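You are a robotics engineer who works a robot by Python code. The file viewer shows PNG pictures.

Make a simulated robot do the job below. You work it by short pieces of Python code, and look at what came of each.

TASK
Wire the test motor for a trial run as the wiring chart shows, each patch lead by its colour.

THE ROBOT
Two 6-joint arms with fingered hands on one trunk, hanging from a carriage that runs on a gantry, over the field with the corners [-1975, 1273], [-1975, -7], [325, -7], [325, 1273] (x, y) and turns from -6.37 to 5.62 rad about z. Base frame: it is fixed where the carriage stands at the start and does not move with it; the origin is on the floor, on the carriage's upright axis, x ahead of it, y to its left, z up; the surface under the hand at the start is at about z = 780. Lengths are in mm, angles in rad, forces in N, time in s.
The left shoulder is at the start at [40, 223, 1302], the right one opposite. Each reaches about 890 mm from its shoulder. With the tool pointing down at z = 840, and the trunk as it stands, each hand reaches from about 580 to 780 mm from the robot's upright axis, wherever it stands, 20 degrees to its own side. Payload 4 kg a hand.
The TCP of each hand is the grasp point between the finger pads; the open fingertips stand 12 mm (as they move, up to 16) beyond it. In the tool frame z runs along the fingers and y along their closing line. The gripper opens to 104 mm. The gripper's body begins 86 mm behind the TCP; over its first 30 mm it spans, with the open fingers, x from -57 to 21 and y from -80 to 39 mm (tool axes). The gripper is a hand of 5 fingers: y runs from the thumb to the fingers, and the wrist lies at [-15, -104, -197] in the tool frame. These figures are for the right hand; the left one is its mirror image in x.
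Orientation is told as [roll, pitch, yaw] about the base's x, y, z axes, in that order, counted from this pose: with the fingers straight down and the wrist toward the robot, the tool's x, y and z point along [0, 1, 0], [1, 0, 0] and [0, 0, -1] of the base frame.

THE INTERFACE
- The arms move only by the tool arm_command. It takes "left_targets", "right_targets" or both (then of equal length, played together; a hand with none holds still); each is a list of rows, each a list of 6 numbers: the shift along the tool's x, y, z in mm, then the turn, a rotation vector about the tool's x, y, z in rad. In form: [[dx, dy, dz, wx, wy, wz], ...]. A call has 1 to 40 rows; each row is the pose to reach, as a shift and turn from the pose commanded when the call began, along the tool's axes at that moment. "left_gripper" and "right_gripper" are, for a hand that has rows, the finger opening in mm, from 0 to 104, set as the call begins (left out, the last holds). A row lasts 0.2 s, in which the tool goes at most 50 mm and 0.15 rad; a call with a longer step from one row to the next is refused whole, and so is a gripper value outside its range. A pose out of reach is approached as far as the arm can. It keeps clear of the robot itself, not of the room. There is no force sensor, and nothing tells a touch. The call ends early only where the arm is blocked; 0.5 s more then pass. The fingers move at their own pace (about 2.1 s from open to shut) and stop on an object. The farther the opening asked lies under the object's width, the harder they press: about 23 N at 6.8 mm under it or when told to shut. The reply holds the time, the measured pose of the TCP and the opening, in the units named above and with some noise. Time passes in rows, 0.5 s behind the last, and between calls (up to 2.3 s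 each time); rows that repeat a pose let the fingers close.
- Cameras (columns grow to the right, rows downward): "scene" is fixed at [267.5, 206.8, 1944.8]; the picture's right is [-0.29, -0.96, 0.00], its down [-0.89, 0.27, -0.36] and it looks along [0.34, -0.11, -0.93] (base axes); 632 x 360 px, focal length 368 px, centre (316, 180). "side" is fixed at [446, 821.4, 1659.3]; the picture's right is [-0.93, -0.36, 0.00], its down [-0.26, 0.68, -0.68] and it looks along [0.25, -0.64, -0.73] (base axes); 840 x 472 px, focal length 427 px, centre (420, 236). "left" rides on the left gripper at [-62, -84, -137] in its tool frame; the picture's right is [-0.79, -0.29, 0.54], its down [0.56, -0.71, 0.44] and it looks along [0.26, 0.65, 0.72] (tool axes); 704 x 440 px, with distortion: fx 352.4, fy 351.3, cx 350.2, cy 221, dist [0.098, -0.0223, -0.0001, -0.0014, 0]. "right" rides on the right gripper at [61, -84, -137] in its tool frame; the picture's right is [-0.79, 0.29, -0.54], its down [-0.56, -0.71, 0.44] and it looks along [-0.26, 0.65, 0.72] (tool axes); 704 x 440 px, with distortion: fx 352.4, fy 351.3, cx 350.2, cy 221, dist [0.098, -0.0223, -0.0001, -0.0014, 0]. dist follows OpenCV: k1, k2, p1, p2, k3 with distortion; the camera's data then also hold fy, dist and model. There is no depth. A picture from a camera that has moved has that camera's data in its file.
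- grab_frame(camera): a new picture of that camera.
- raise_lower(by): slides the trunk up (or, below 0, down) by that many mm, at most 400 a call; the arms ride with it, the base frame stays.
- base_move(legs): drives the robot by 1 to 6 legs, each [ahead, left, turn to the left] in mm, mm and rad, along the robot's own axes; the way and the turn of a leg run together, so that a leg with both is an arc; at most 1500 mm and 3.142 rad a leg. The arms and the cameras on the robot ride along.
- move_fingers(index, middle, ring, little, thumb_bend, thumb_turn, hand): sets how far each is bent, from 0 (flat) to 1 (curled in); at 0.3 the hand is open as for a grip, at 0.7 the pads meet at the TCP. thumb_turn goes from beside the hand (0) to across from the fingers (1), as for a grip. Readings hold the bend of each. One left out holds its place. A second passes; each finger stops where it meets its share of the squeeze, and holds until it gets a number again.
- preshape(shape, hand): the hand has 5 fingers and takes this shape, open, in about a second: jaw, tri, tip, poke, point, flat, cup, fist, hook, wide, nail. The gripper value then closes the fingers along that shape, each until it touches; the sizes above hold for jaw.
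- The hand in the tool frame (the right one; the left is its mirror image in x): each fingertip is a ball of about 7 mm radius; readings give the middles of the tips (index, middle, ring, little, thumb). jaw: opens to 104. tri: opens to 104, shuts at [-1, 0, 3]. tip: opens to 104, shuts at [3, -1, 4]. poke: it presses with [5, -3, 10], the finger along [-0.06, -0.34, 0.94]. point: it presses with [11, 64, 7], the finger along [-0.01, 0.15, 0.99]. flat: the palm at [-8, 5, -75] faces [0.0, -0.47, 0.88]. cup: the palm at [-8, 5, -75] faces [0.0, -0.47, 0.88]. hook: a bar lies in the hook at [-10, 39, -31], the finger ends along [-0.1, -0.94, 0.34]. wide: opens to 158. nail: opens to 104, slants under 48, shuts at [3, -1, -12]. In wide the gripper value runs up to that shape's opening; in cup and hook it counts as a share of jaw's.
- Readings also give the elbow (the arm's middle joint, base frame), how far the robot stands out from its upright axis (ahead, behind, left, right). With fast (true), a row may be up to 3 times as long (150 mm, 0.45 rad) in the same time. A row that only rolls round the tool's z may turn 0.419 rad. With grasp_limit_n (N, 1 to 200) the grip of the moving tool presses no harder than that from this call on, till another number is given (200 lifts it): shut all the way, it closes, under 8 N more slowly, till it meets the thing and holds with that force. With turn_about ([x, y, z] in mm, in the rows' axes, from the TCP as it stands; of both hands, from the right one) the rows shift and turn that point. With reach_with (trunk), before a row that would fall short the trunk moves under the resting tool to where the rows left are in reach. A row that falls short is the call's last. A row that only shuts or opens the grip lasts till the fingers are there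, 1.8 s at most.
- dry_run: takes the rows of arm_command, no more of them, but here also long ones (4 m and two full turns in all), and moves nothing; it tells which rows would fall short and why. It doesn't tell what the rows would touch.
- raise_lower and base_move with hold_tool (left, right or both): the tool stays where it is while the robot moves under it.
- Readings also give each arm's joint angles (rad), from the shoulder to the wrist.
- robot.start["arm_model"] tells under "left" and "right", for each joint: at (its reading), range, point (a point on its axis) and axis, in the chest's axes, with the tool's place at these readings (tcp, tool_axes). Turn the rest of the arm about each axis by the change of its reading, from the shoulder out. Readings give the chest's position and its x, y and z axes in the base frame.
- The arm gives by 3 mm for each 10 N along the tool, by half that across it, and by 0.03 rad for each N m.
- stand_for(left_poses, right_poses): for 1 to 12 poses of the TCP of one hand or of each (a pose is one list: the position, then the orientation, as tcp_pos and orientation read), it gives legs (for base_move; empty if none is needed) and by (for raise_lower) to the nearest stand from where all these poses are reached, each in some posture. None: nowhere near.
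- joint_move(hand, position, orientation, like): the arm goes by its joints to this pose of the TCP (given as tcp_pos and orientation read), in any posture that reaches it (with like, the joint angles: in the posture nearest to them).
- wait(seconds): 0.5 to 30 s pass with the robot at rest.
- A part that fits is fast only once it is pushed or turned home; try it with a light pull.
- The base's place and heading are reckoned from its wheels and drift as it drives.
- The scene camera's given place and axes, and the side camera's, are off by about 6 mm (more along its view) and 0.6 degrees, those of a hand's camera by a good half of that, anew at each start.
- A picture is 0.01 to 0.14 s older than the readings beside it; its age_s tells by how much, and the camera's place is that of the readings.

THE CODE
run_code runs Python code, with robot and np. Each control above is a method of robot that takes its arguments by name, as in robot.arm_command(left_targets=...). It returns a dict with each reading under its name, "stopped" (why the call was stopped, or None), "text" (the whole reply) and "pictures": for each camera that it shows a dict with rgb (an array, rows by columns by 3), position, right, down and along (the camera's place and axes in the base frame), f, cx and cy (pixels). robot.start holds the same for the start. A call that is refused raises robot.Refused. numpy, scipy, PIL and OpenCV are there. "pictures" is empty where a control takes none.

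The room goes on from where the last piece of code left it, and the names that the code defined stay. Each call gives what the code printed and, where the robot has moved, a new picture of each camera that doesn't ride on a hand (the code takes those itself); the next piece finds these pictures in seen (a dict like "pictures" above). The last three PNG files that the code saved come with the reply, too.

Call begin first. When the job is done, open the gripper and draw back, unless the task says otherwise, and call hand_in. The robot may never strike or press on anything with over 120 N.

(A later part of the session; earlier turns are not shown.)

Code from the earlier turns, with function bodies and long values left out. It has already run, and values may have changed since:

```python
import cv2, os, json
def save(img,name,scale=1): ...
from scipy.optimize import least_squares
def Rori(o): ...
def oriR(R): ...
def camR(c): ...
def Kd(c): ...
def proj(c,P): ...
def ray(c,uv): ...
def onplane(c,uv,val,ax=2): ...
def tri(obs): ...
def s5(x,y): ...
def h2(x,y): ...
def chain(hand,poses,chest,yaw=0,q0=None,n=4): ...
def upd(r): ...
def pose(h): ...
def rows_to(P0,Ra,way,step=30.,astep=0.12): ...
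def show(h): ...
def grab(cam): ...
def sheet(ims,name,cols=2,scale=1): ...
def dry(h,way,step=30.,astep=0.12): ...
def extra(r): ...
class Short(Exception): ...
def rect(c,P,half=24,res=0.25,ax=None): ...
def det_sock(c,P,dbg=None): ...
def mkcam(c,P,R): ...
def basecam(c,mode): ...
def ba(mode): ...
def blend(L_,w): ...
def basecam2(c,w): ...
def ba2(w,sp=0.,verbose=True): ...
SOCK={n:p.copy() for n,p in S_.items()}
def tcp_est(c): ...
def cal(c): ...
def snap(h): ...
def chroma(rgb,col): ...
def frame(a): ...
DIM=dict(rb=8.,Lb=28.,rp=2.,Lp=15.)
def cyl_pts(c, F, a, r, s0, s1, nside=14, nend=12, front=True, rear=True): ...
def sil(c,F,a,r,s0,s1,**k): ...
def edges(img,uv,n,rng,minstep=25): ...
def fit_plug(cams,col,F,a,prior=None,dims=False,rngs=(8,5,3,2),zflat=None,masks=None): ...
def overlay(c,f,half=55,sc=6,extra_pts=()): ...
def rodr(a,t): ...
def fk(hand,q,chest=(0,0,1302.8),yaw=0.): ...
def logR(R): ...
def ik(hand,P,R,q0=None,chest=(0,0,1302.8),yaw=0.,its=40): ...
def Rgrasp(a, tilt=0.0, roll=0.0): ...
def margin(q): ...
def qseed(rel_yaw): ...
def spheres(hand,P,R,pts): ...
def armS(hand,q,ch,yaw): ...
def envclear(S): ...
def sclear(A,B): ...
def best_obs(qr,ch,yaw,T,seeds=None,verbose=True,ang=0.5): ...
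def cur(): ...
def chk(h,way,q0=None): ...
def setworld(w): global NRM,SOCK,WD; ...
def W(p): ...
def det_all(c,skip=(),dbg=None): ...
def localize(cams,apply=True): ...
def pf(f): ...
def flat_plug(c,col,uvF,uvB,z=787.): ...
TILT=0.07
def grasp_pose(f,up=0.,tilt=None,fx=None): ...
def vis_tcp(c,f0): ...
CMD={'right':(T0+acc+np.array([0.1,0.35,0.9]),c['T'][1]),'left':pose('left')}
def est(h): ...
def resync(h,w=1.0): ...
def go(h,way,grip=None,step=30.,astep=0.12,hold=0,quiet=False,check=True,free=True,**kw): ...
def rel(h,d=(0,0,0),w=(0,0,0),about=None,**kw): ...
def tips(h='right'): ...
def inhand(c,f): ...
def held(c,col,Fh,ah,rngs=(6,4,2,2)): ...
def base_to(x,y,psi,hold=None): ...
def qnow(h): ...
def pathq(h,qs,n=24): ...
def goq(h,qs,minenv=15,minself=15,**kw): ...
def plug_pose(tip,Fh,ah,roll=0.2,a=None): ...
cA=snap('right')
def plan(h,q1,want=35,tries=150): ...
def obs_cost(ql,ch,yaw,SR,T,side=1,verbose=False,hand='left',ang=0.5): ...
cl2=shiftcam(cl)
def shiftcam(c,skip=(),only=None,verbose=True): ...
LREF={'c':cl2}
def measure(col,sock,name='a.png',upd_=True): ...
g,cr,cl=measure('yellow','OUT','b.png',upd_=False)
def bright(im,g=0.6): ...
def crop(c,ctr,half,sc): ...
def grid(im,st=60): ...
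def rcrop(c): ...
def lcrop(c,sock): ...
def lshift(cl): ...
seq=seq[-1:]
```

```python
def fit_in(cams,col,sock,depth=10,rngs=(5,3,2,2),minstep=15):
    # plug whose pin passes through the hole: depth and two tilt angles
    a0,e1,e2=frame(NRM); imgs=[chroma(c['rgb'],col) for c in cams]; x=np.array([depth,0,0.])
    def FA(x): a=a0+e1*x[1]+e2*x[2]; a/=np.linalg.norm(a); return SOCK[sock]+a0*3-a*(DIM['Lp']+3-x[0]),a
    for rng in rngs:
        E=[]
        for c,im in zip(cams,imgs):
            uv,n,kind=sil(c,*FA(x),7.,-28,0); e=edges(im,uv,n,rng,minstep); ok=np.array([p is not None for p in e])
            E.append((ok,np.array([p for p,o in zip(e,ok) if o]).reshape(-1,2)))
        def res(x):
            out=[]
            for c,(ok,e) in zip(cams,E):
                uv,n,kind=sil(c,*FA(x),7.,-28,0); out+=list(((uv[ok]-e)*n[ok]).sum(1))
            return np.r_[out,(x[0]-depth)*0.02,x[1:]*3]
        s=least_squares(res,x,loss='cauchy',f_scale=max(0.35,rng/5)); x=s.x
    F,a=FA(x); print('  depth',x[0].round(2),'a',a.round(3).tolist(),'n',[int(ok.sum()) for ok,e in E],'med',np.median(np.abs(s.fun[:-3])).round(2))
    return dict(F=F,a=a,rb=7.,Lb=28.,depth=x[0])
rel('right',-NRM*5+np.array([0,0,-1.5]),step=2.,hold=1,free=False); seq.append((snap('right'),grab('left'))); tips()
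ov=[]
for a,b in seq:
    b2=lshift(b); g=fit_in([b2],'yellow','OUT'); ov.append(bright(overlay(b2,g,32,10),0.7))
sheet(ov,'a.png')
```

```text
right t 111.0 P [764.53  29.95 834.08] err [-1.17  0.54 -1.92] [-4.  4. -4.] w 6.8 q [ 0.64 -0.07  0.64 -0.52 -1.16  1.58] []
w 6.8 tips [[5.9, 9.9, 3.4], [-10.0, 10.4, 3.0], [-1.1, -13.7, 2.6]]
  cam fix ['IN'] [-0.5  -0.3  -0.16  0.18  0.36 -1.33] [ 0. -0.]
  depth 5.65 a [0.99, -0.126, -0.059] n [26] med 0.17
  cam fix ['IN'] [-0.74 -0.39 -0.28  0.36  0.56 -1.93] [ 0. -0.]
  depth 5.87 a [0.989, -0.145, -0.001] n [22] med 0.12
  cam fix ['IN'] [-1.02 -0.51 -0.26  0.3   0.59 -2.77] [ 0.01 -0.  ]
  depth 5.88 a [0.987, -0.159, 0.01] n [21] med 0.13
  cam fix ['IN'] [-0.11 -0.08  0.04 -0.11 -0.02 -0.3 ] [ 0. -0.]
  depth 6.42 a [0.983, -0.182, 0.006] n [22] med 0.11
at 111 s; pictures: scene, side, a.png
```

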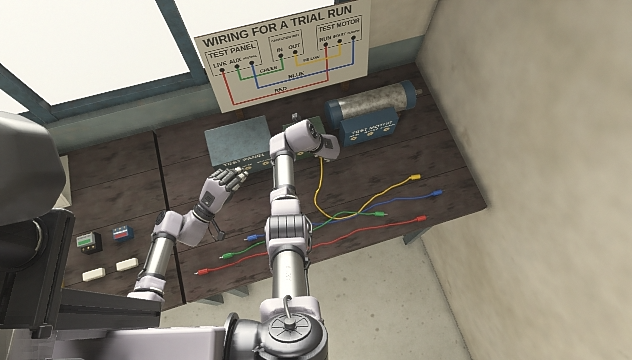

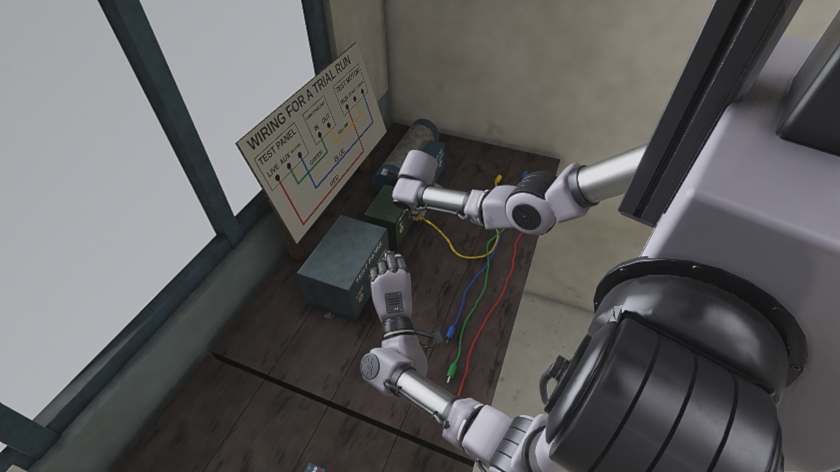

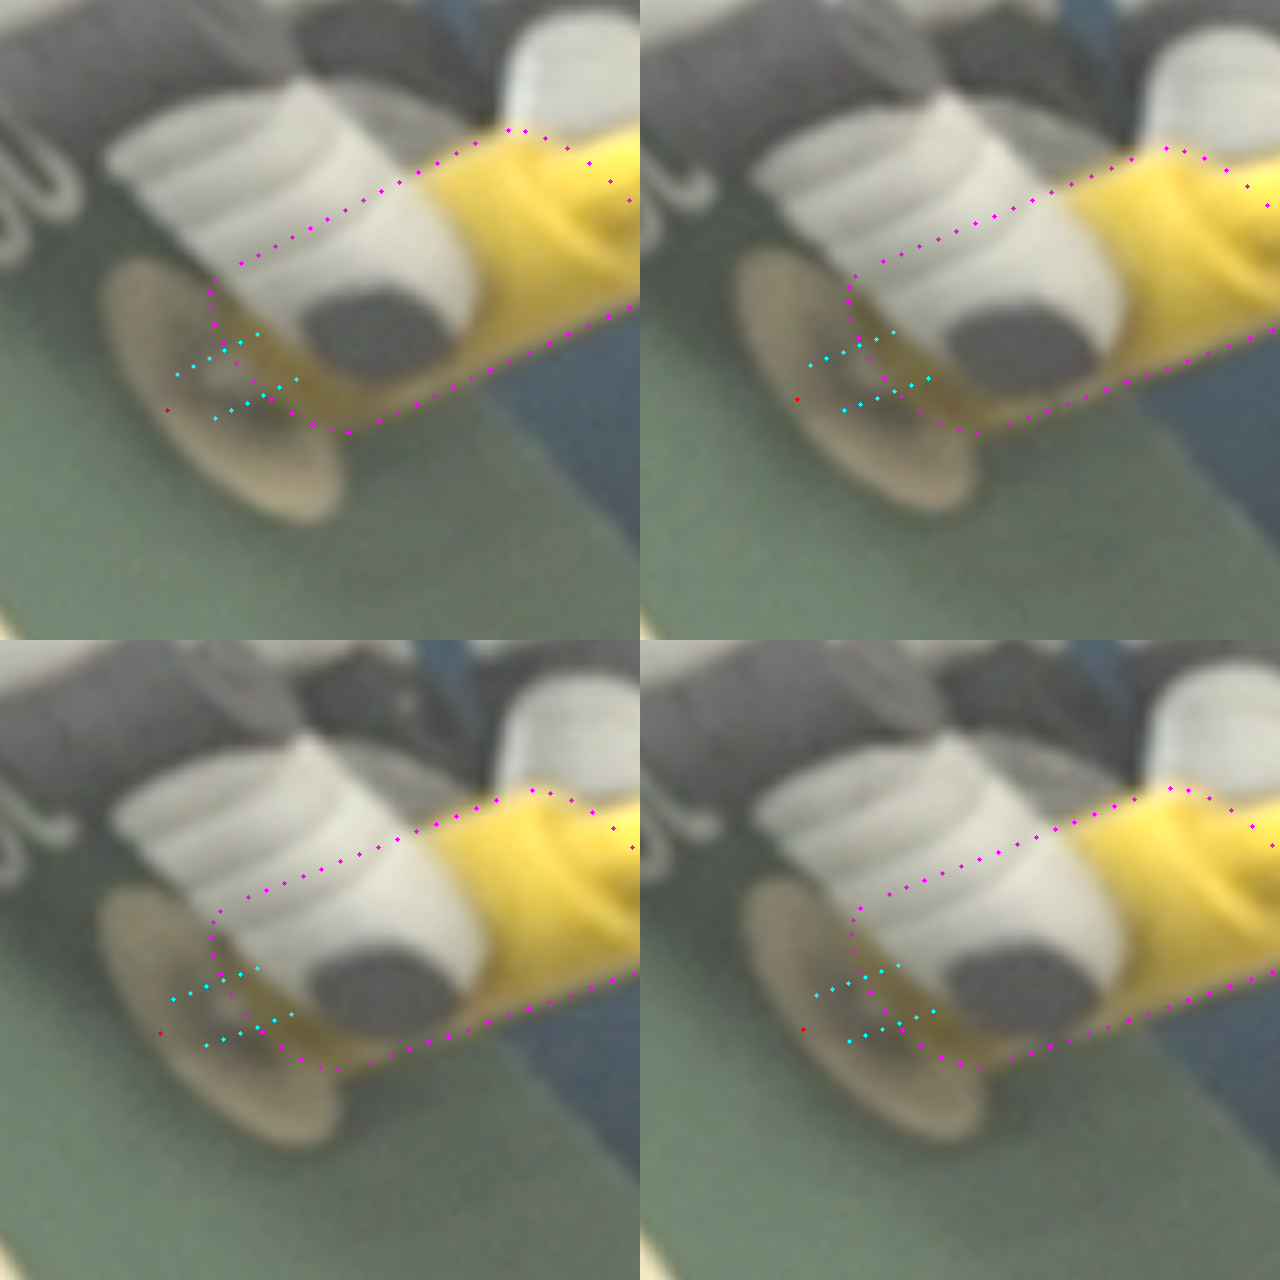

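```python
for a,b in seq:
    g=fit_in([a,lshift(b)],'yellow','OUT',depth=8); print(inhand(a,g))
def wiggle(adv,dz=0.,dy=0.,rad=1.5,turns=2,n=8,ramp=4,**kw):
    P,R=CMD['right']; e1=np.cross([0,0,1.],NRM); way=[]; N=turns*n
    for i in range(1,N+1):
        s=min(1,i/ramp); t=2*np.pi*i/n
        way.append((P+s*(NRM*adv+np.array([0,0,dz])+e1*dy)+s*rad*(np.cos(t)*e1+np.sin(t)*np.array([0,0,1.])),R))
    way.append((P+NRM*adv+np.array([0,0,dz])+e1*dy,R))
    return go('right',way,step=10,hold=1,check=False,free=False,**kw)
seq=seq[-1:]
wiggle(5,dz=2.0); seq.append((snap('right'),grab('left'))); tips()
for a,b in seq:
    g=fit_in([a,lshift(b)],'yellow','OUT',depth=9); print(a['T'][0],inhand(a,g))
sheet([rcrop(a) for a,b in seq]+[lcrop(b,'OUT') for a,b in seq],'a.png',2,1.3)
```

```text
cam fix ['IN'] [-0.5  -0.3  -0.16  0.18  0.36 -1.33] [ 0. -0.]
  depth 7.79 a [0.999, -0.0, -0.041] n [13, 26] med 0.26
(array([13.66, -2.6 ,  9.04]), array([ 0.99, -0.02,  0.13]))
  cam fix ['IN'] [-0.74 -0.39 -0.28  0.36  0.56 -1.93] [ 0. -0.]
  depth 8.24 a [1.0, -0.008, 0.024] n [10, 22] med 0.21
(array([13.4 , -3.  ,  7.29]), array([ 1.  , -0.03,  0.06]))
  cam fix ['IN'] [-1.02 -0.51 -0.26  0.3   0.59 -2.77] [ 0.01 -0.  ]
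  depth 8.85 a [0.999, 0.018, 0.044] n [9, 22] med 0.22
(array([12.51, -3.52,  7.1 ]), array([ 1.  , -0.06,  0.05]))
  cam fix ['IN'] [-0.11 -0.08  0.04 -0.11 -0.02 -0.3 ] [ 0. -0.]
  depth 9.09 a [0.999, -0.036, 0.032] n [9, 21] med 0.19
(array([13.66, -2.65,  7.12]), array([1.  , 0.  , 0.05]))
right t 114.7 P [765.04  29.95 835.79] err [-5.66  0.53 -2.21] [-5.  9. -5.] w 6.5 q [ 0.66 -0.07  0.62 -0.52 -1.16  1.58] []
w 6.5 tips [[5.1, 7.9, 4.5], [-9.7, 10.7, 4.2], [-0.4, -14.8, 3.1]]
  cam fix ['IN'] [-0.11 -0.08  0.04 -0.11 -0.02 -0.3 ] [ 0. -0.]
  depth 9.09 a [0.999, -0.036, 0.032] n [9, 21] med 0.19
[764.68  30.19 834.34] (array([13.66, -2.65,  7.12]), array([1.  , 0.  , 0.05]))
  cam fix ['IN'] [-0.62 -0.35 -0.22  0.28  0.47 -1.62] [ 0. -0.]
  depth 10.21 a [0.999, -0.026, 0.034] n [9, 22] med 0.11
[765.42  29.88 835.83] (array([13.95, -2.59,  8.57]), array([ 1.  , -0.01,  0.05]))
at 115 s; pictures: scene, side, a.png
```

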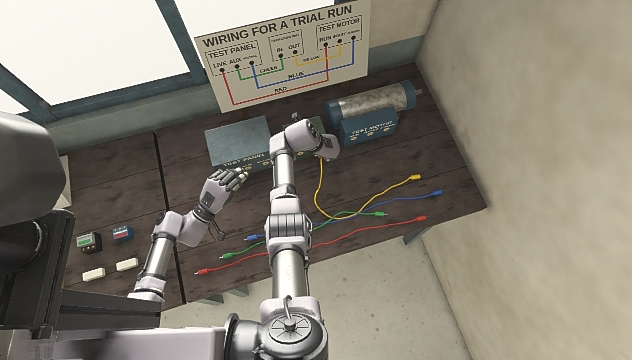

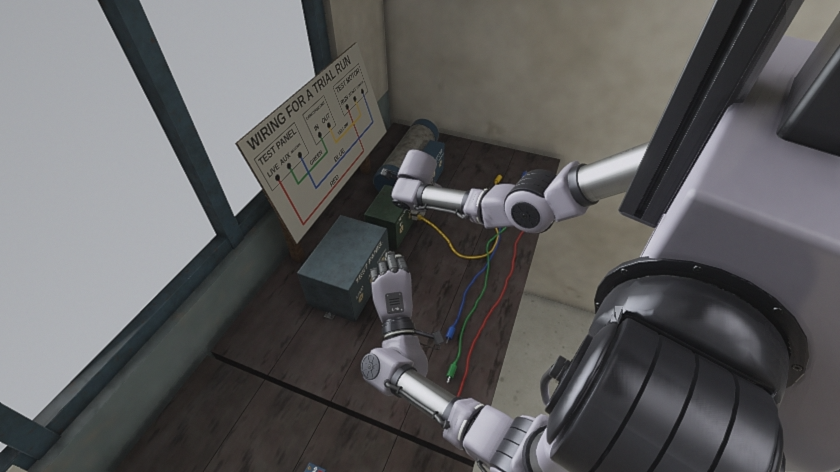

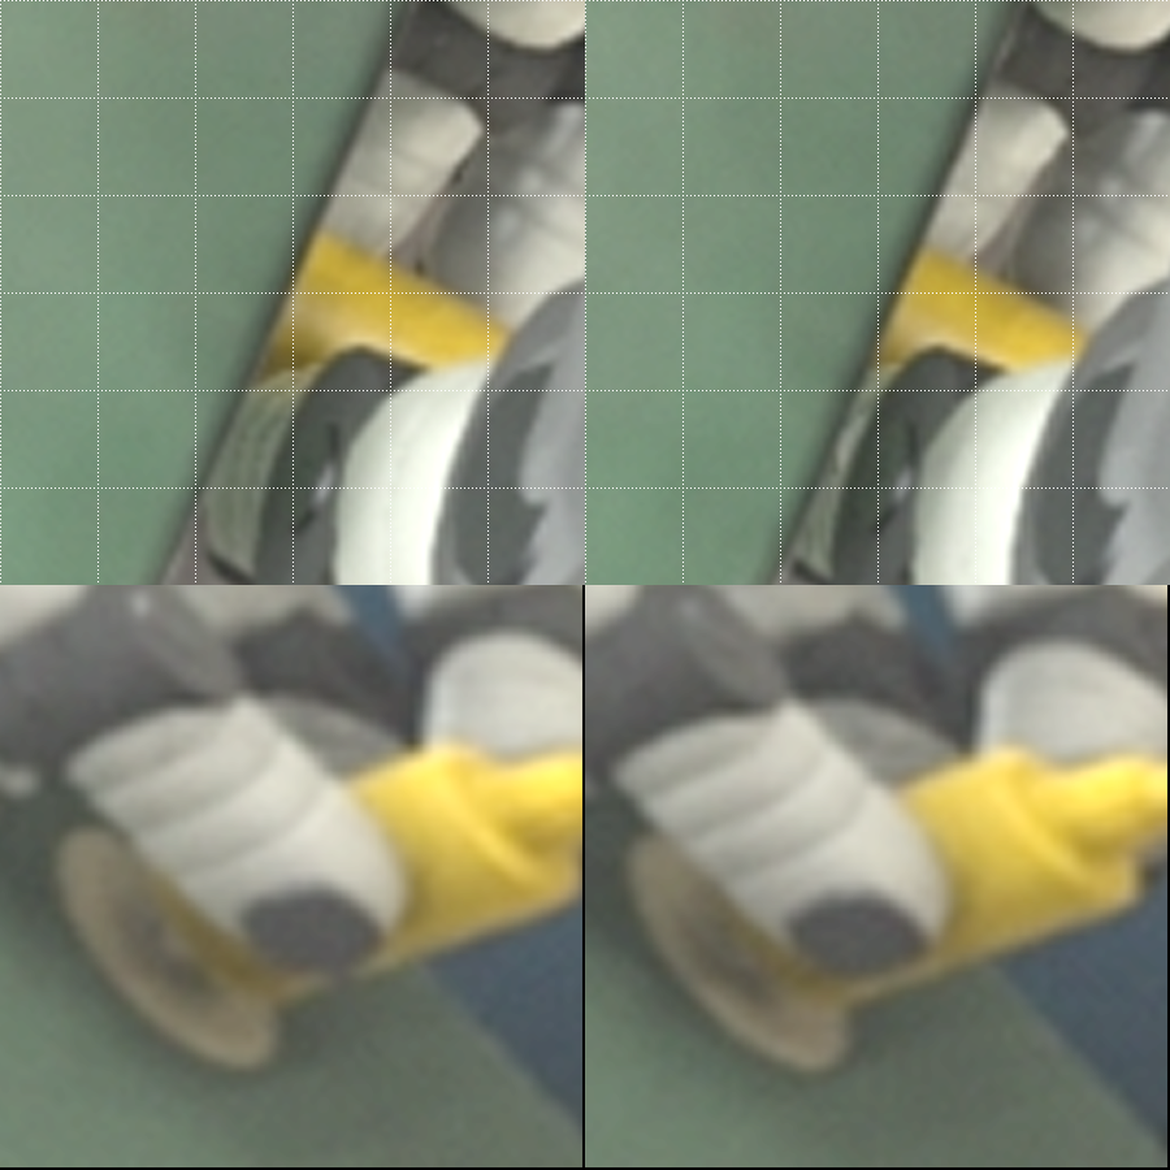

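```python
save(seq[-1][0]['rgb'][100:400,230:560],'b.png',3)
rel('right',-NRM*5.5+np.array([0,0,-2.]),step=2.,hold=1,free=False)
rel('right',grip=30,hold=2,free=False); tips()
rel('right',-NRM*15+np.array([0,0,30]),step=8,hold=1)
cr=snap('right'); cl=lshift(grab('left')); g=fit_in([cl],'yellow','OUT',depth=10)
sheet([bright(overlay(cl,g,32,10),0.7),bright(crop(cl,proj(cl,SOCK['OUT']-NRM*14)[0],32,10),0.7)],'a.png')
```

```text
right t 115.6 P [765.14  29.49 835.46] err [-0.05  0.08 -0.54] [-4.  4. -3.] w 6.4 q [ 0.64 -0.07  0.65 -0.52 -1.17  1.57] []
right t 117.4 P [765.33  29.47 835.15] err [ 0.13  0.06 -0.85] [-3.  2. -3.] w 30.0 q [ 0.64 -0.07  0.65 -0.52 -1.17  1.57] []
w 30.0 tips [[7.6, 22.3, 4.2], [-10.2, 22.3, 4.1], [-0.7, -22.8, 2.7]]
right t 118.8 P [749.72  29.84 865.16] err [-0.48  0.42 -0.84] [-2.  2. -3.] w 30.0 q [ 0.55 -0.07  0.91 -0.49 -1.31  1.48] []
  cam fix ['IN'] [ 0.04 -0.    0.13 -0.24 -0.18  0.06] [-0. -0.]
  depth 7.37 a [0.982, -0.188, -0.003] n [46] med 0.16
at 119 s; pictures: scene, side, b.png, a.png
```

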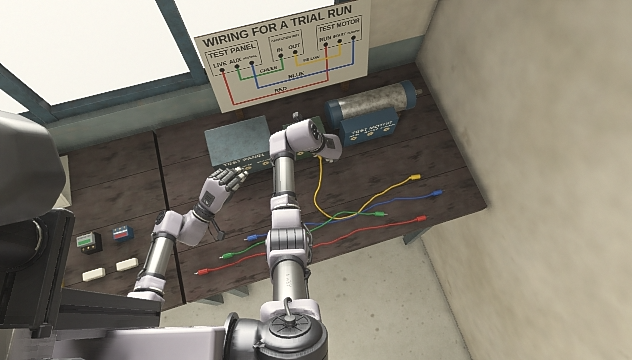

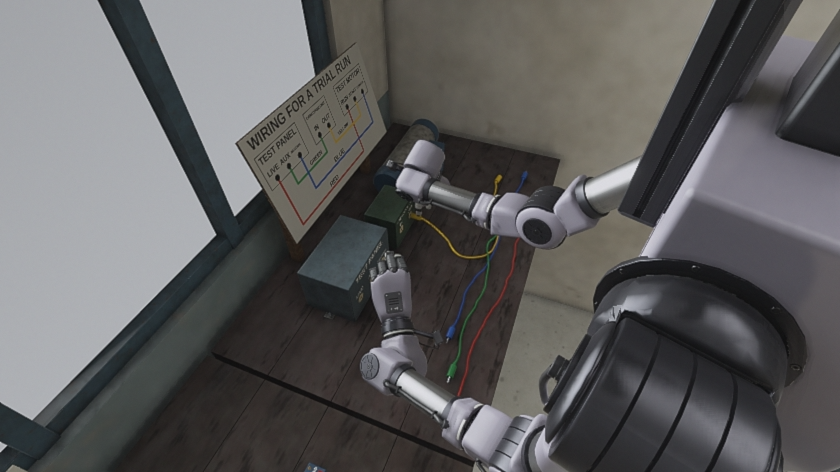

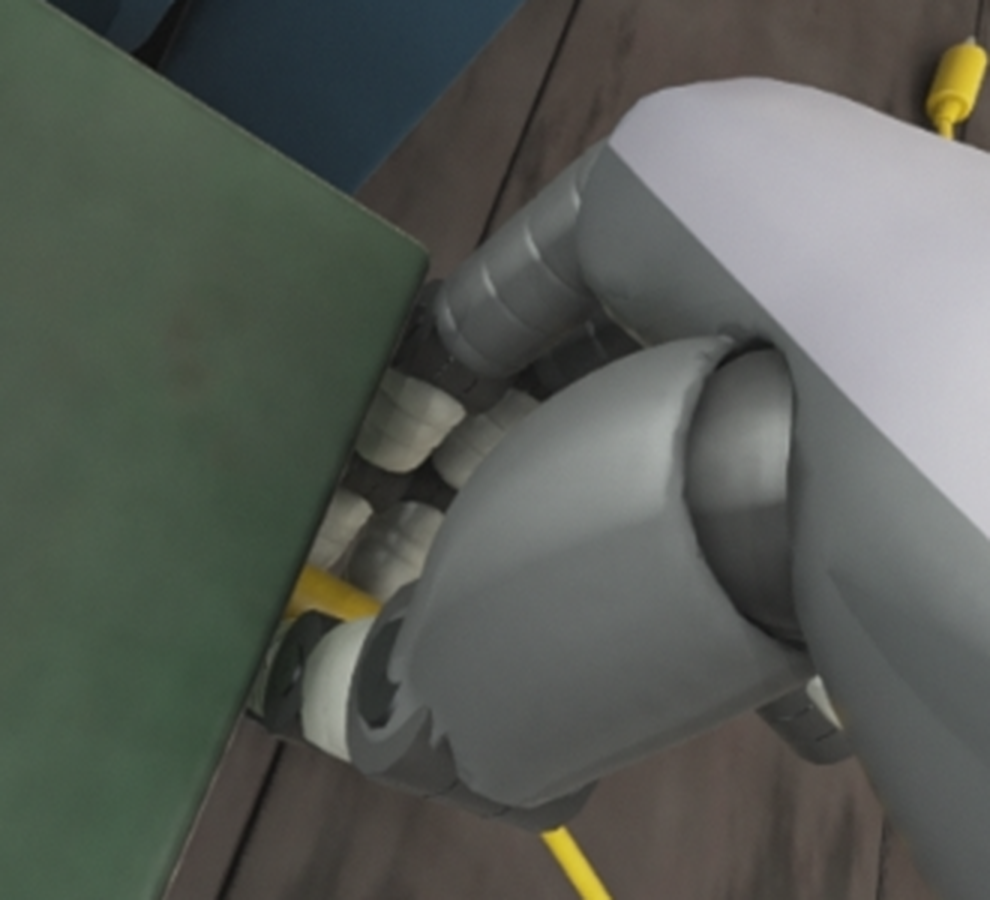

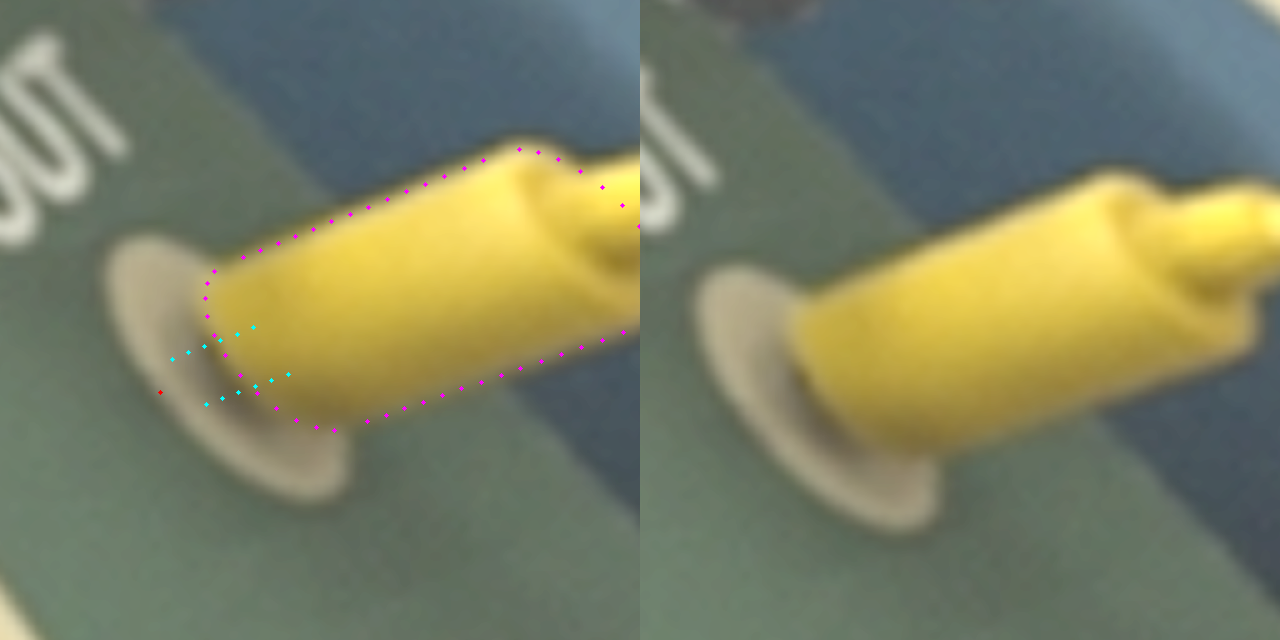

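```python
def look_gap(sock,col,up=28,back=60,name='a.png',depth=12):
    R=Rgrasp(NRM,TILT,0.2); go('right',(SOCK[sock]-NRM*back+np.array([0,-4,up]),R),step=12,hold=1)
    cr=snap('right'); print('cam',cr['position']-SOCK[sock]); return cr
cr=look_gap('OUT','yellow',up=32,back=56)
g=fit_in([cr,cl],'yellow','OUT',depth=10); g2=fit_plug([cr,cl],'yellow',g['F'],g['a'],dims=True,rngs=(3,2)); pf(g2); print(g2['F']-SOCK['OUT'],g2['Lb'])
sheet([bright(overlay(cr,g,44,8,[SOCK['OUT']]),0.7),bright(overlay(cl,g,32,11),0.7)],'a.png')
```

```text
right t 119.5 P [728.98  30.85 860.21] err [ 1.07  1.58 -1.09] [ 2. -2. -2.] w 30.0 q [ 0.48 -0.06  1.01 -0.48 -1.34  1.43] []
cam [ -3.45  51.27 189.51]
  depth 10.06 a [0.999, -0.04, 0.023] n [49, 46] med 0.3
F [779.98  33.85 828.89] a [1.0, -0.022, 0.011] n [48, 43] med 0.19 rb 6.94
[-3.93  0.58 -0.41] 27.8401342660044
at 120 s; pictures: scene, side, a.png
```

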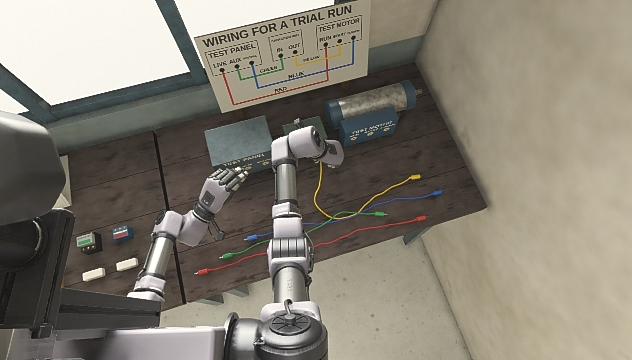

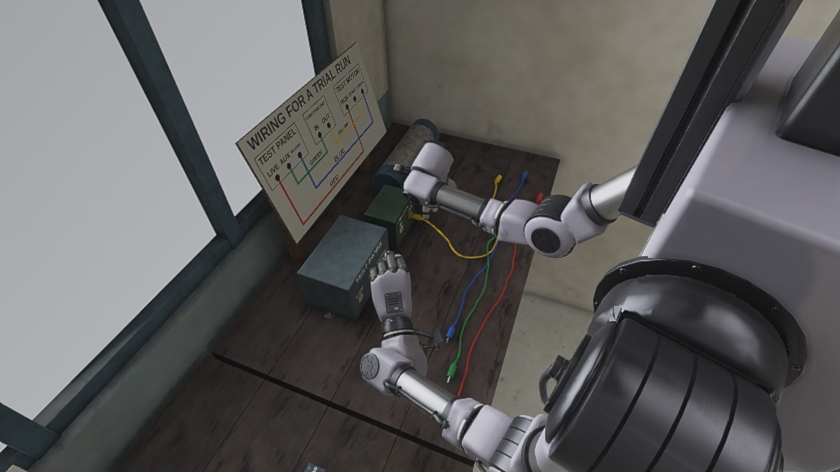

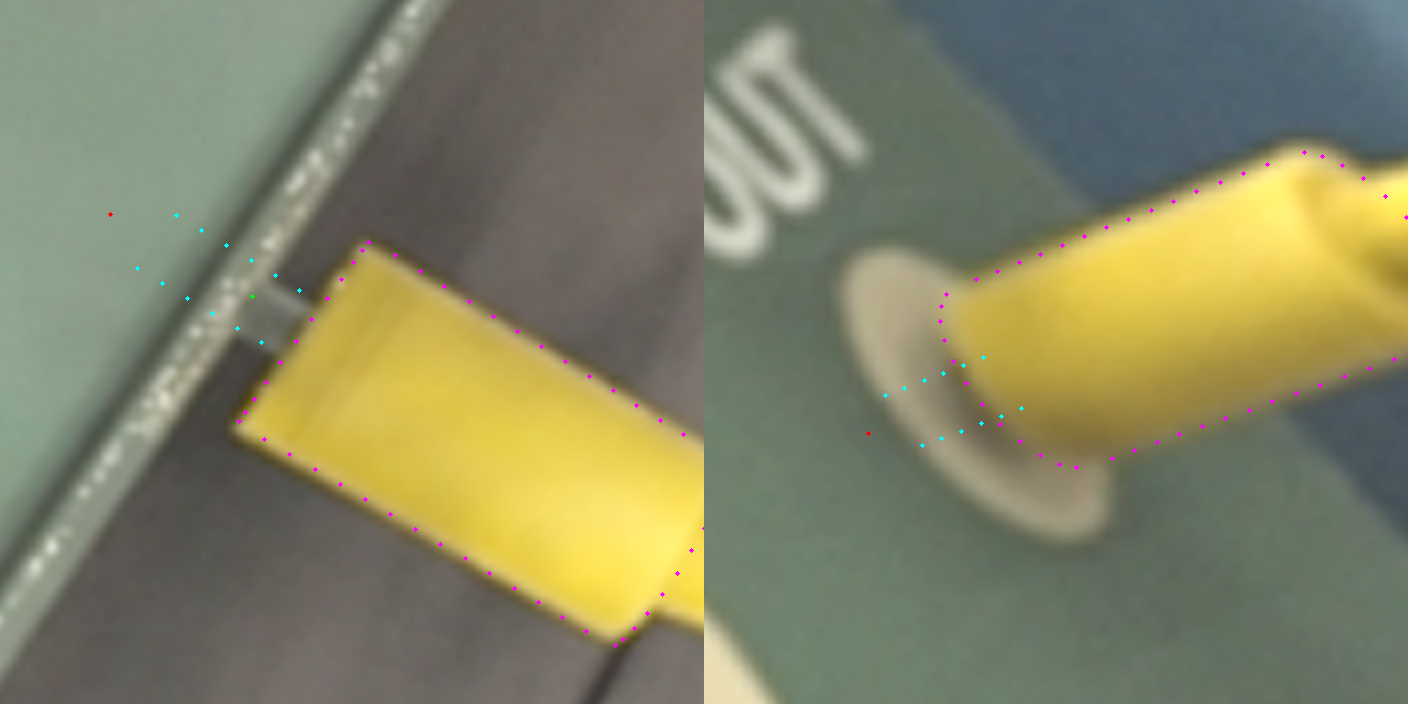

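```python
def regrip_pose(F,tilt=0.25,roll=0.2,f=17.,zc=1.0,yc=-1.0):
    R=Rgrasp(NRM,tilt,roll); return np.array(F)-NRM*f-R@np.array([0,yc,zc]),R
P,R=regrip_pose(g2['F'])
go('right',[(P+np.array([-3,0,28]),R)],step=12,hold=1)
go('right',[(P,R)],step=6,hold=1)
rel('right',grip=0,hold=2,grasp_limit_n=20,free=False); tips(); seq=[(snap('right'),grab('left'))]
wiggle(7,dz=1.5,rad=1.2); seq.append((snap('right'),grab('left'))); tips()
for a,b in seq:
    g=fit_in([a,lshift(b)],'yellow','OUT',depth=11); print(a['T'][0],inhand(a,g))
sheet([rcrop(a) for a,b in seq]+[lcrop(b,'OUT') for a,b in seq],'a.png',2,1.3)
```

```text
right t 120.8 P [762.74  34.06 857.84] err [3.01 1.38 0.2 ] [ 1.  2. -1.] w 30.0 q [ 0.48 -0.07  0.98 -0.48 -1.17  1.55] []
right t 122.2 P [762.85  32.52 828.96] err [ 0.12 -0.16 -0.68] [ 1.  2. -0.] w 30.0 q [ 0.5  -0.06  0.84 -0.5  -1.07  1.61] []
right t 124.8 P [762.82  32.78 828.73] err [ 0.06  0.14 -0.78] [ 1.  2. -1.] w 4.4 q [ 0.51 -0.06  0.84 -0.5  -1.07  1.61] []
w 4.4 tips [[6.2, 8.6, 4.1], [-10.1, 7.2, 3.7], [-1.0, -11.1, 2.8]]
right t 128.5 P [764.72  33.4  828.34] err [-5.04  0.76 -2.67] [-0. 10. -3.] w 4.4 q [ 0.53 -0.06  0.81 -0.5  -1.07  1.61] []
w 4.4 tips [[5.3, 7.5, 3.9], [-9.1, 6.5, 2.6], [-1.0, -11.1, 2.8]]
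  cam fix ['IN'] [ 0.08  0.04  0.06 -0.09 -0.1   0.19] [-0.  0.]
  depth 10.32 a [0.998, -0.001, -0.056] n [36, 13] med 0.34
[762.92  32.58 828.67] (array([17.  , -0.9 ,  3.44]), array([0.95, 0.01, 0.3 ]))
  cam fix ['IN'] [-0.71 -0.35 -0.4   0.57  0.7  -1.79] [ 0.01 -0.  ]
  depth 10.9 a [0.998, -0.016, -0.058] n [34, 12] med 0.4
[764.91  33.74 827.97] (array([15.86, -0.03,  2.12]), array([0.96, 0.02, 0.29]))
at 129 s; pictures: scene, side, a.png
```

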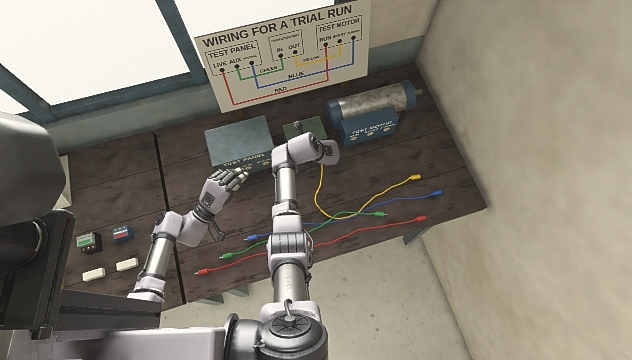

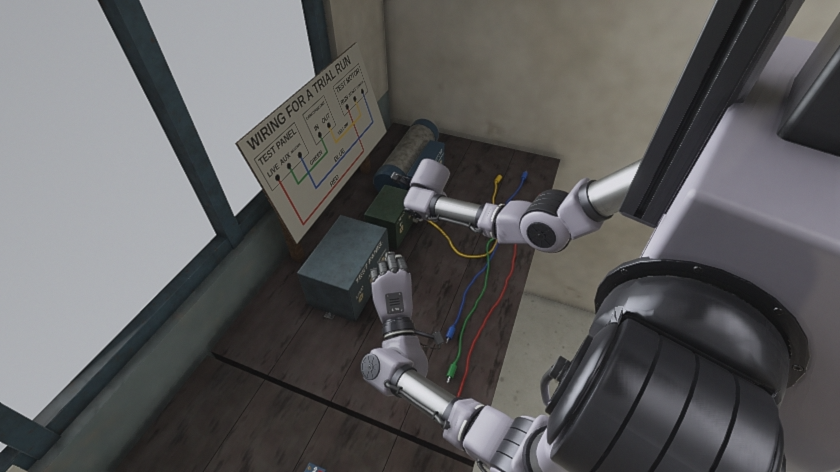

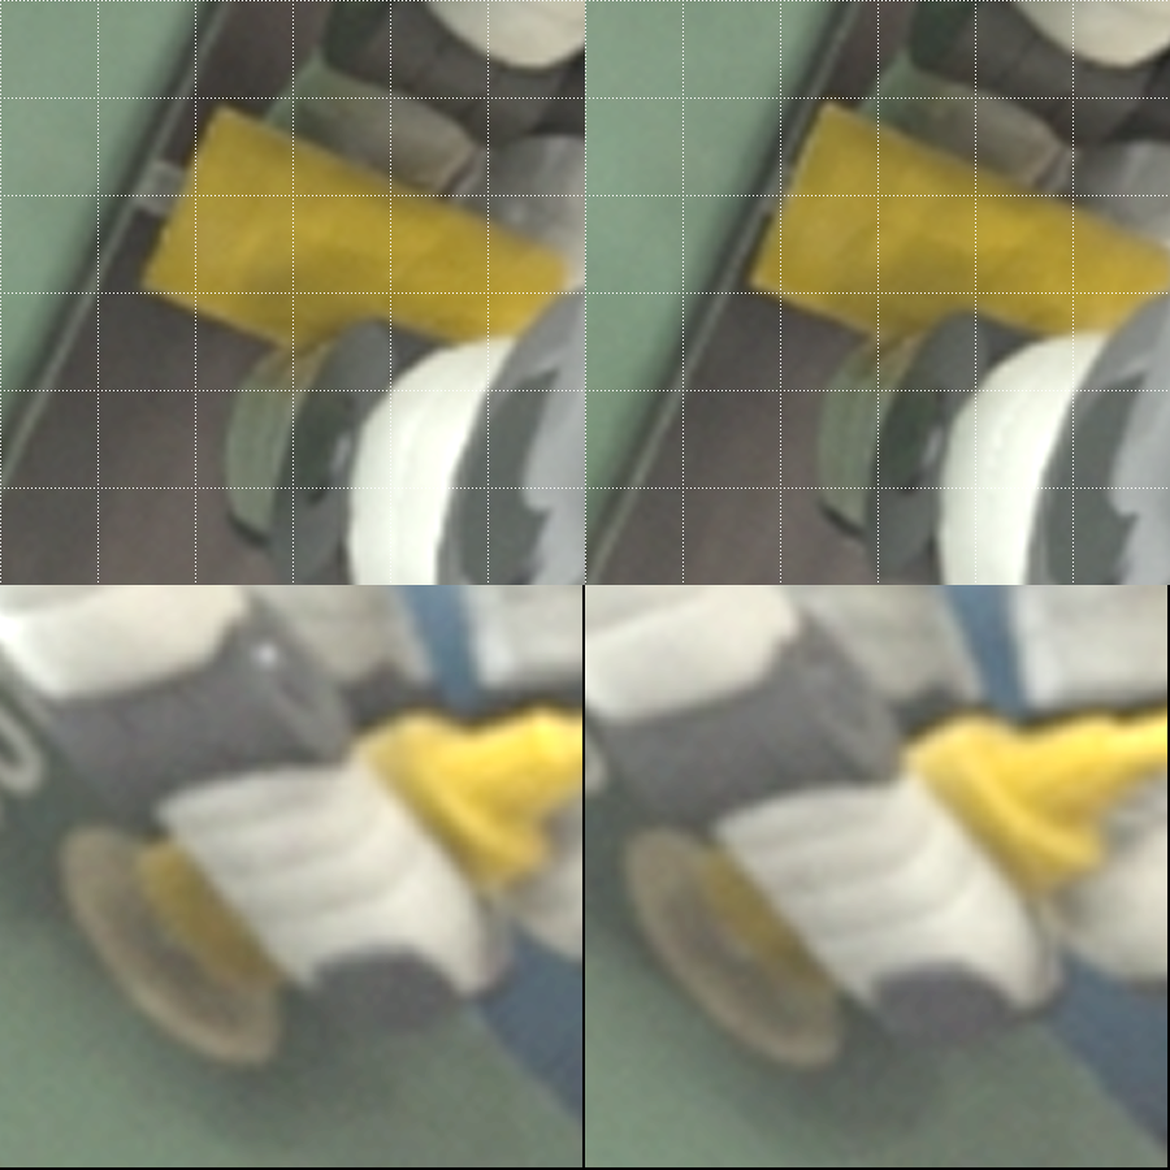

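```python
def state(col,sock,depth=11):
    a,b=snap('right'),grab('left'); b=lshift(b); g=fit_in([a,b],col,sock,depth=depth); seq.append((a,b)); return g
seq=seq[-1:]
rel('right',(0,0,-2.),step=1,hold=1,free=False); state('yellow','OUT')
wiggle(0,dz=-1,rad=1.5); state('yellow','OUT'); tips()
sheet([rcrop(a) for a,b in seq]+[lcrop(b,'OUT') for a,b in seq],'a.png',3)
```

```text
right t 129.2 P [764.62  32.95 827.18] err [-5.14  0.31 -1.83] [-0.  8. -1.] w 4.0 q [ 0.52 -0.06  0.81 -0.5  -1.06  1.62] []
  cam fix ['IN'] [-0.62 -0.32 -0.34  0.49  0.61 -1.59] [ 0. -0.]
  depth 10.68 a [0.999, -0.001, -0.047] n [34, 14] med 0.34
right t 132.9 P [765.14  33.41 825.33] err [-4.62  0.77 -2.68] [-0.  7. -1.] w 3.1 q [ 0.52 -0.06  0.8  -0.51 -1.05  1.62] []
  cam fix ['IN'] [-0.34 -0.18 -0.29  0.45  0.47 -0.84] [ 0. -0.]
  depth 10.89 a [0.999, -0.015, -0.049] n [30, 12] med 0.37
w 3.1 tips [[5.5, 7.5, 4.2], [-9.5, 3.9, 2.7], [0.4, -10.6, 1.7]]
at 133 s; pictures: scene, side, a.png
```

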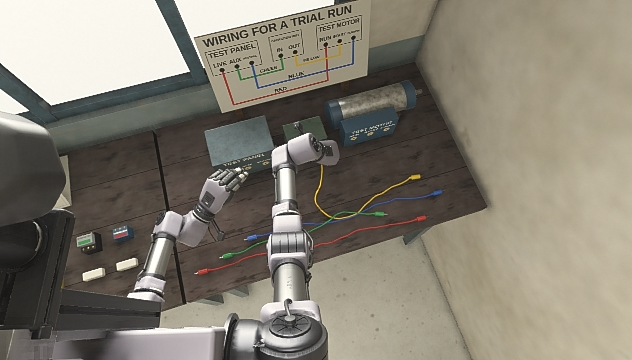

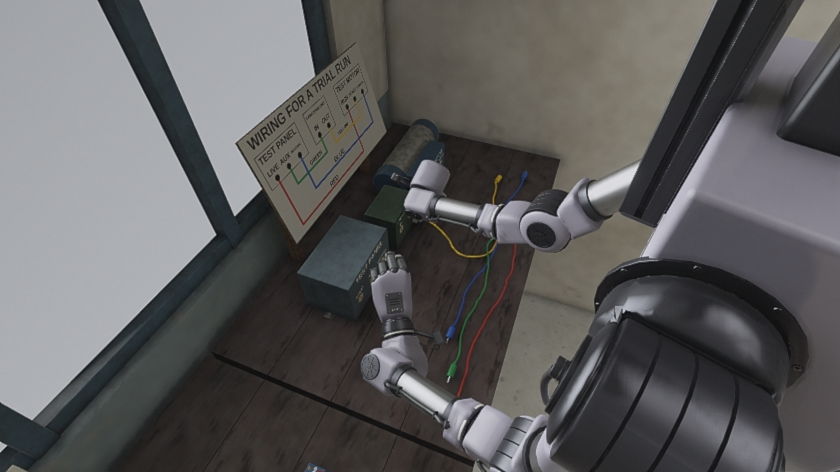

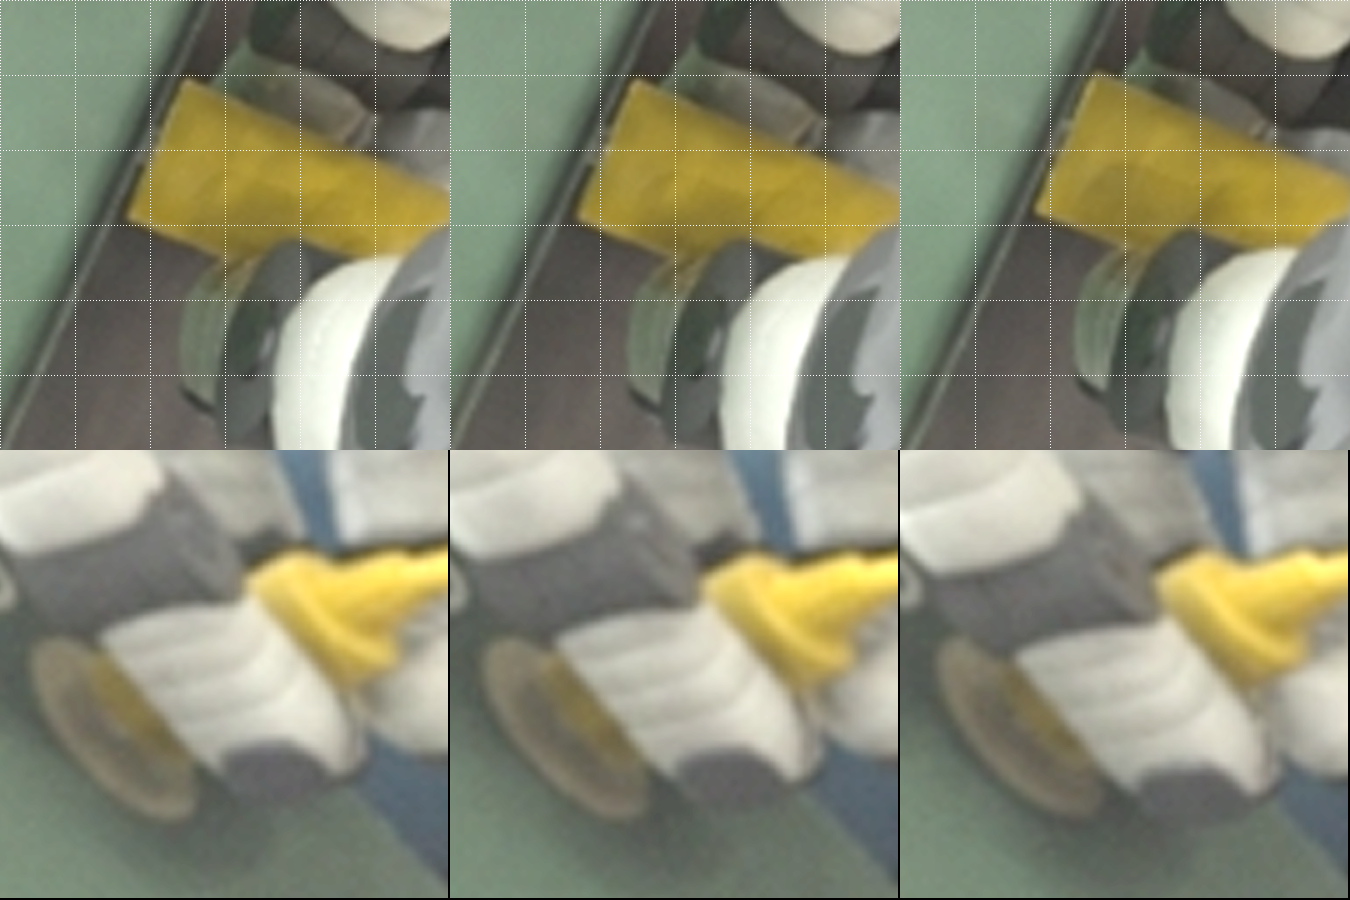

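```python
rel('right',-NRM*4.5,step=2.,hold=1,free=False)
rel('right',grip=30,hold=2,free=False)
P,R=regrip_pose(SOCK['OUT']-NRM*3.1,tilt=0.13,f=16.5,zc=4.0)
go('right',[(P,R)],step=4,hold=1); 
for i in range(2): rel('right',(0,0,0),hold=1,quiet=True)
seq=[]; g=state('yellow','OUT'); print(inhand(seq[-1][0],g))
rel('right',grip=0,hold=2,grasp_limit_n=200,free=False); tips(); g=state('yellow','OUT'); print(inhand(seq[-1][0],g))
rel('right',NRM*4+np.array([0,0,1.8+20*g['a'][2]]),step=1,hold=1,free=False); g=state('yellow','OUT'); print(inhand(seq[-1][0],g))
sheet([rcrop(a) for a,b in seq]+[lcrop(b,'OUT') for a,b in seq],'a.png',3)
```

```text
right t 133.8 P [764.96  33.26 825.96] err [-0.3   0.62 -2.05] [ 1.  2. -3.] w 3.1 q [ 0.52 -0.06  0.81 -0.5  -1.06  1.62] []
right t 135.6 P [764.77  32.91 828.58] err [-0.49  0.27  0.57] [ 0.  2. -1.] w 31.2 q [ 0.51 -0.06  0.82 -0.5  -1.06  1.61] []
right t 136.6 P [764.06  31.21 832.71] err [ 0.26 -0.29 -0.28] [-2.  2. -0.] w 31.2 q [ 0.59 -0.06  0.72 -0.51 -1.14  1.56] []
  cam fix ['IN'] [ 0.07  0.02  0.17 -0.3  -0.24  0.16] [-0. -0.]
  depth 10.99 a [1.0, -0.012, -0.015] n [33, 22] med 0.29
(array([17.14, -1.17,  4.99]), array([0.99, 0.01, 0.14]))
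right t 140.2 P [763.07  33.06 832.33] err [-0.61  1.65 -0.34] [-1.  0.  0.] w 6.9 q [ 0.59 -0.07  0.72 -0.51 -1.14  1.56] []
w 6.9 tips [[6.1, 10.7, 3.9], [-9.9, 10.7, 2.9], [0.1, -13.2, 2.7]]
  cam fix ['IN'] [ 0.18  0.09  0.18 -0.29 -0.29  0.43] [-0. -0.]
  depth 9.91 a [0.997, -0.062, -0.039] n [14, 17] med 0.19
(array([15.73, -0.5 ,  4.43]), array([0.99, 0.07, 0.16]))
right t 141.5 P [764.53  31.31 833.31] err [-3.15 -0.11 -0.38] [-1.  3.  1.] w 6.9 q [ 0.6  -0.06  0.7  -0.51 -1.14  1.56] []
  cam fix ['IN'] [-0.27 -0.16 -0.14  0.2   0.27 -0.7 ] [ 0. -0.]
  depth 10.69 a [1.0, -0.005, -0.026] n [16, 17] med 0.26
(array([15.8 , -1.07,  5.65]), array([0.99, 0.01, 0.15]))
at 142 s; pictures: scene, side, a.png
```

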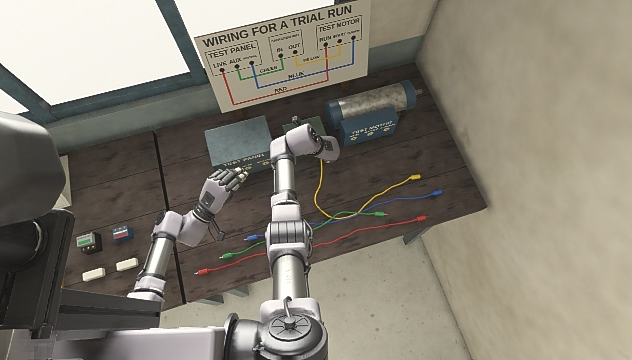

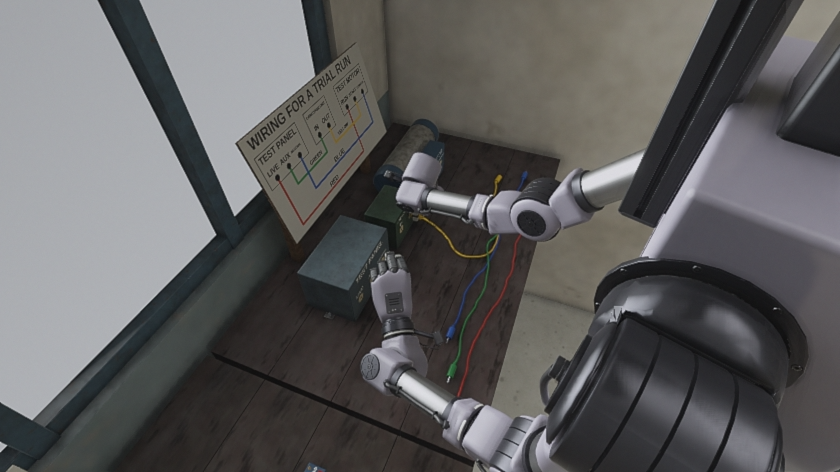

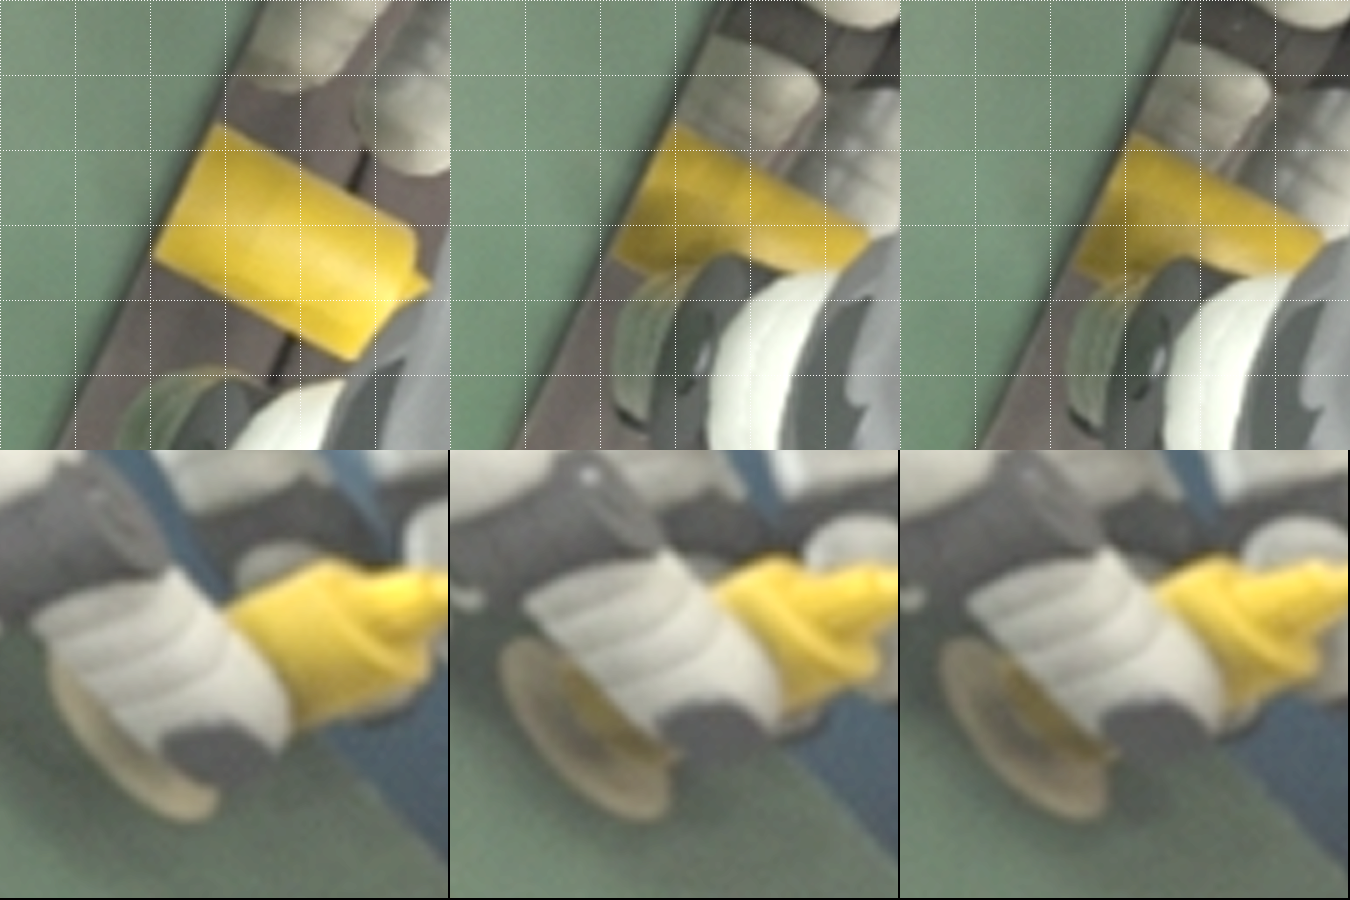

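```python
seq=[]
for i in range(3):
    rel('right',NRM*2+np.array([0,0,0.9+np.clip(20*g['a'][2],-0.8,0.8)]),step=1,hold=1,free=False); g=state('yellow','OUT',g['depth']); print(inhand(seq[-1][0],g)); tips()
    if g['depth']>13.3: break
sheet([rcrop(a) for a,b in seq]+[lcrop(b,'OUT') for a,b in seq],'a.png',len(seq))
```

```text
right t 142.4 P [764.76  30.84 832.83] err [-4.92 -0.58 -1.23] [-2.  6. -0.] w 6.9 q [ 0.61 -0.06  0.69 -0.52 -1.14  1.56] []
  cam fix ['IN'] [-0.45 -0.26 -0.23  0.32  0.43 -1.16] [ 0. -0.]
  depth 10.63 a [1.0, 0.012, -0.023] n [13, 17] med 0.12
(array([14.7 , -1.59,  5.14]), array([ 0.99, -0.01,  0.15]))
w 6.9 tips [[6.1, 10.7, 3.9], [-9.3, 10.1, 4.3], [-0.9, -12.9, 2.0]]
right t 143.6 P [765.62  30.53 830.95] err [-6.06 -0.88 -3.55] [-2.  8. -0.] w 7.0 q [ 0.62 -0.06  0.68 -0.52 -1.13  1.57] []
  cam fix ['IN'] [-0.87 -0.41 -0.47  0.66  0.81 -2.22] [ 0.01 -0.  ]
  depth 10.57 a [1.0, 0.005, 0.008] n [11, 17] med 0.13
(array([14.17, -1.88,  4.18]), array([ 0.99, -0.01,  0.12]))
w 7.0 tips [[5.6, 9.7, 4.0], [-9.3, 10.1, 4.3], [-0.9, -12.9, 2.0]]
right t 144.4 P [764.71  31.03 832.79] err [-8.97 -0.38 -2.77] [-1. 10.  0.] w 7.1 q [ 0.62 -0.06  0.67 -0.52 -1.13  1.57] []
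  cam fix ['IN'] [-0.92 -0.41 -0.59  0.82  0.94 -2.32] [ 0.01 -0.  ]
  depth 10.89 a [1.0, 0.007, -0.012] n [12, 17] med 0.13
(array([15.61, -1.64,  5.25]), array([ 0.99, -0.01,  0.13]))
w 7.1 tips [[5.6, 9.7, 4.0], [-9.1, 8.7, 2.7], [-0.9, -12.9, 2.0]]
at 144 s; pictures: scene, side, a.png
```

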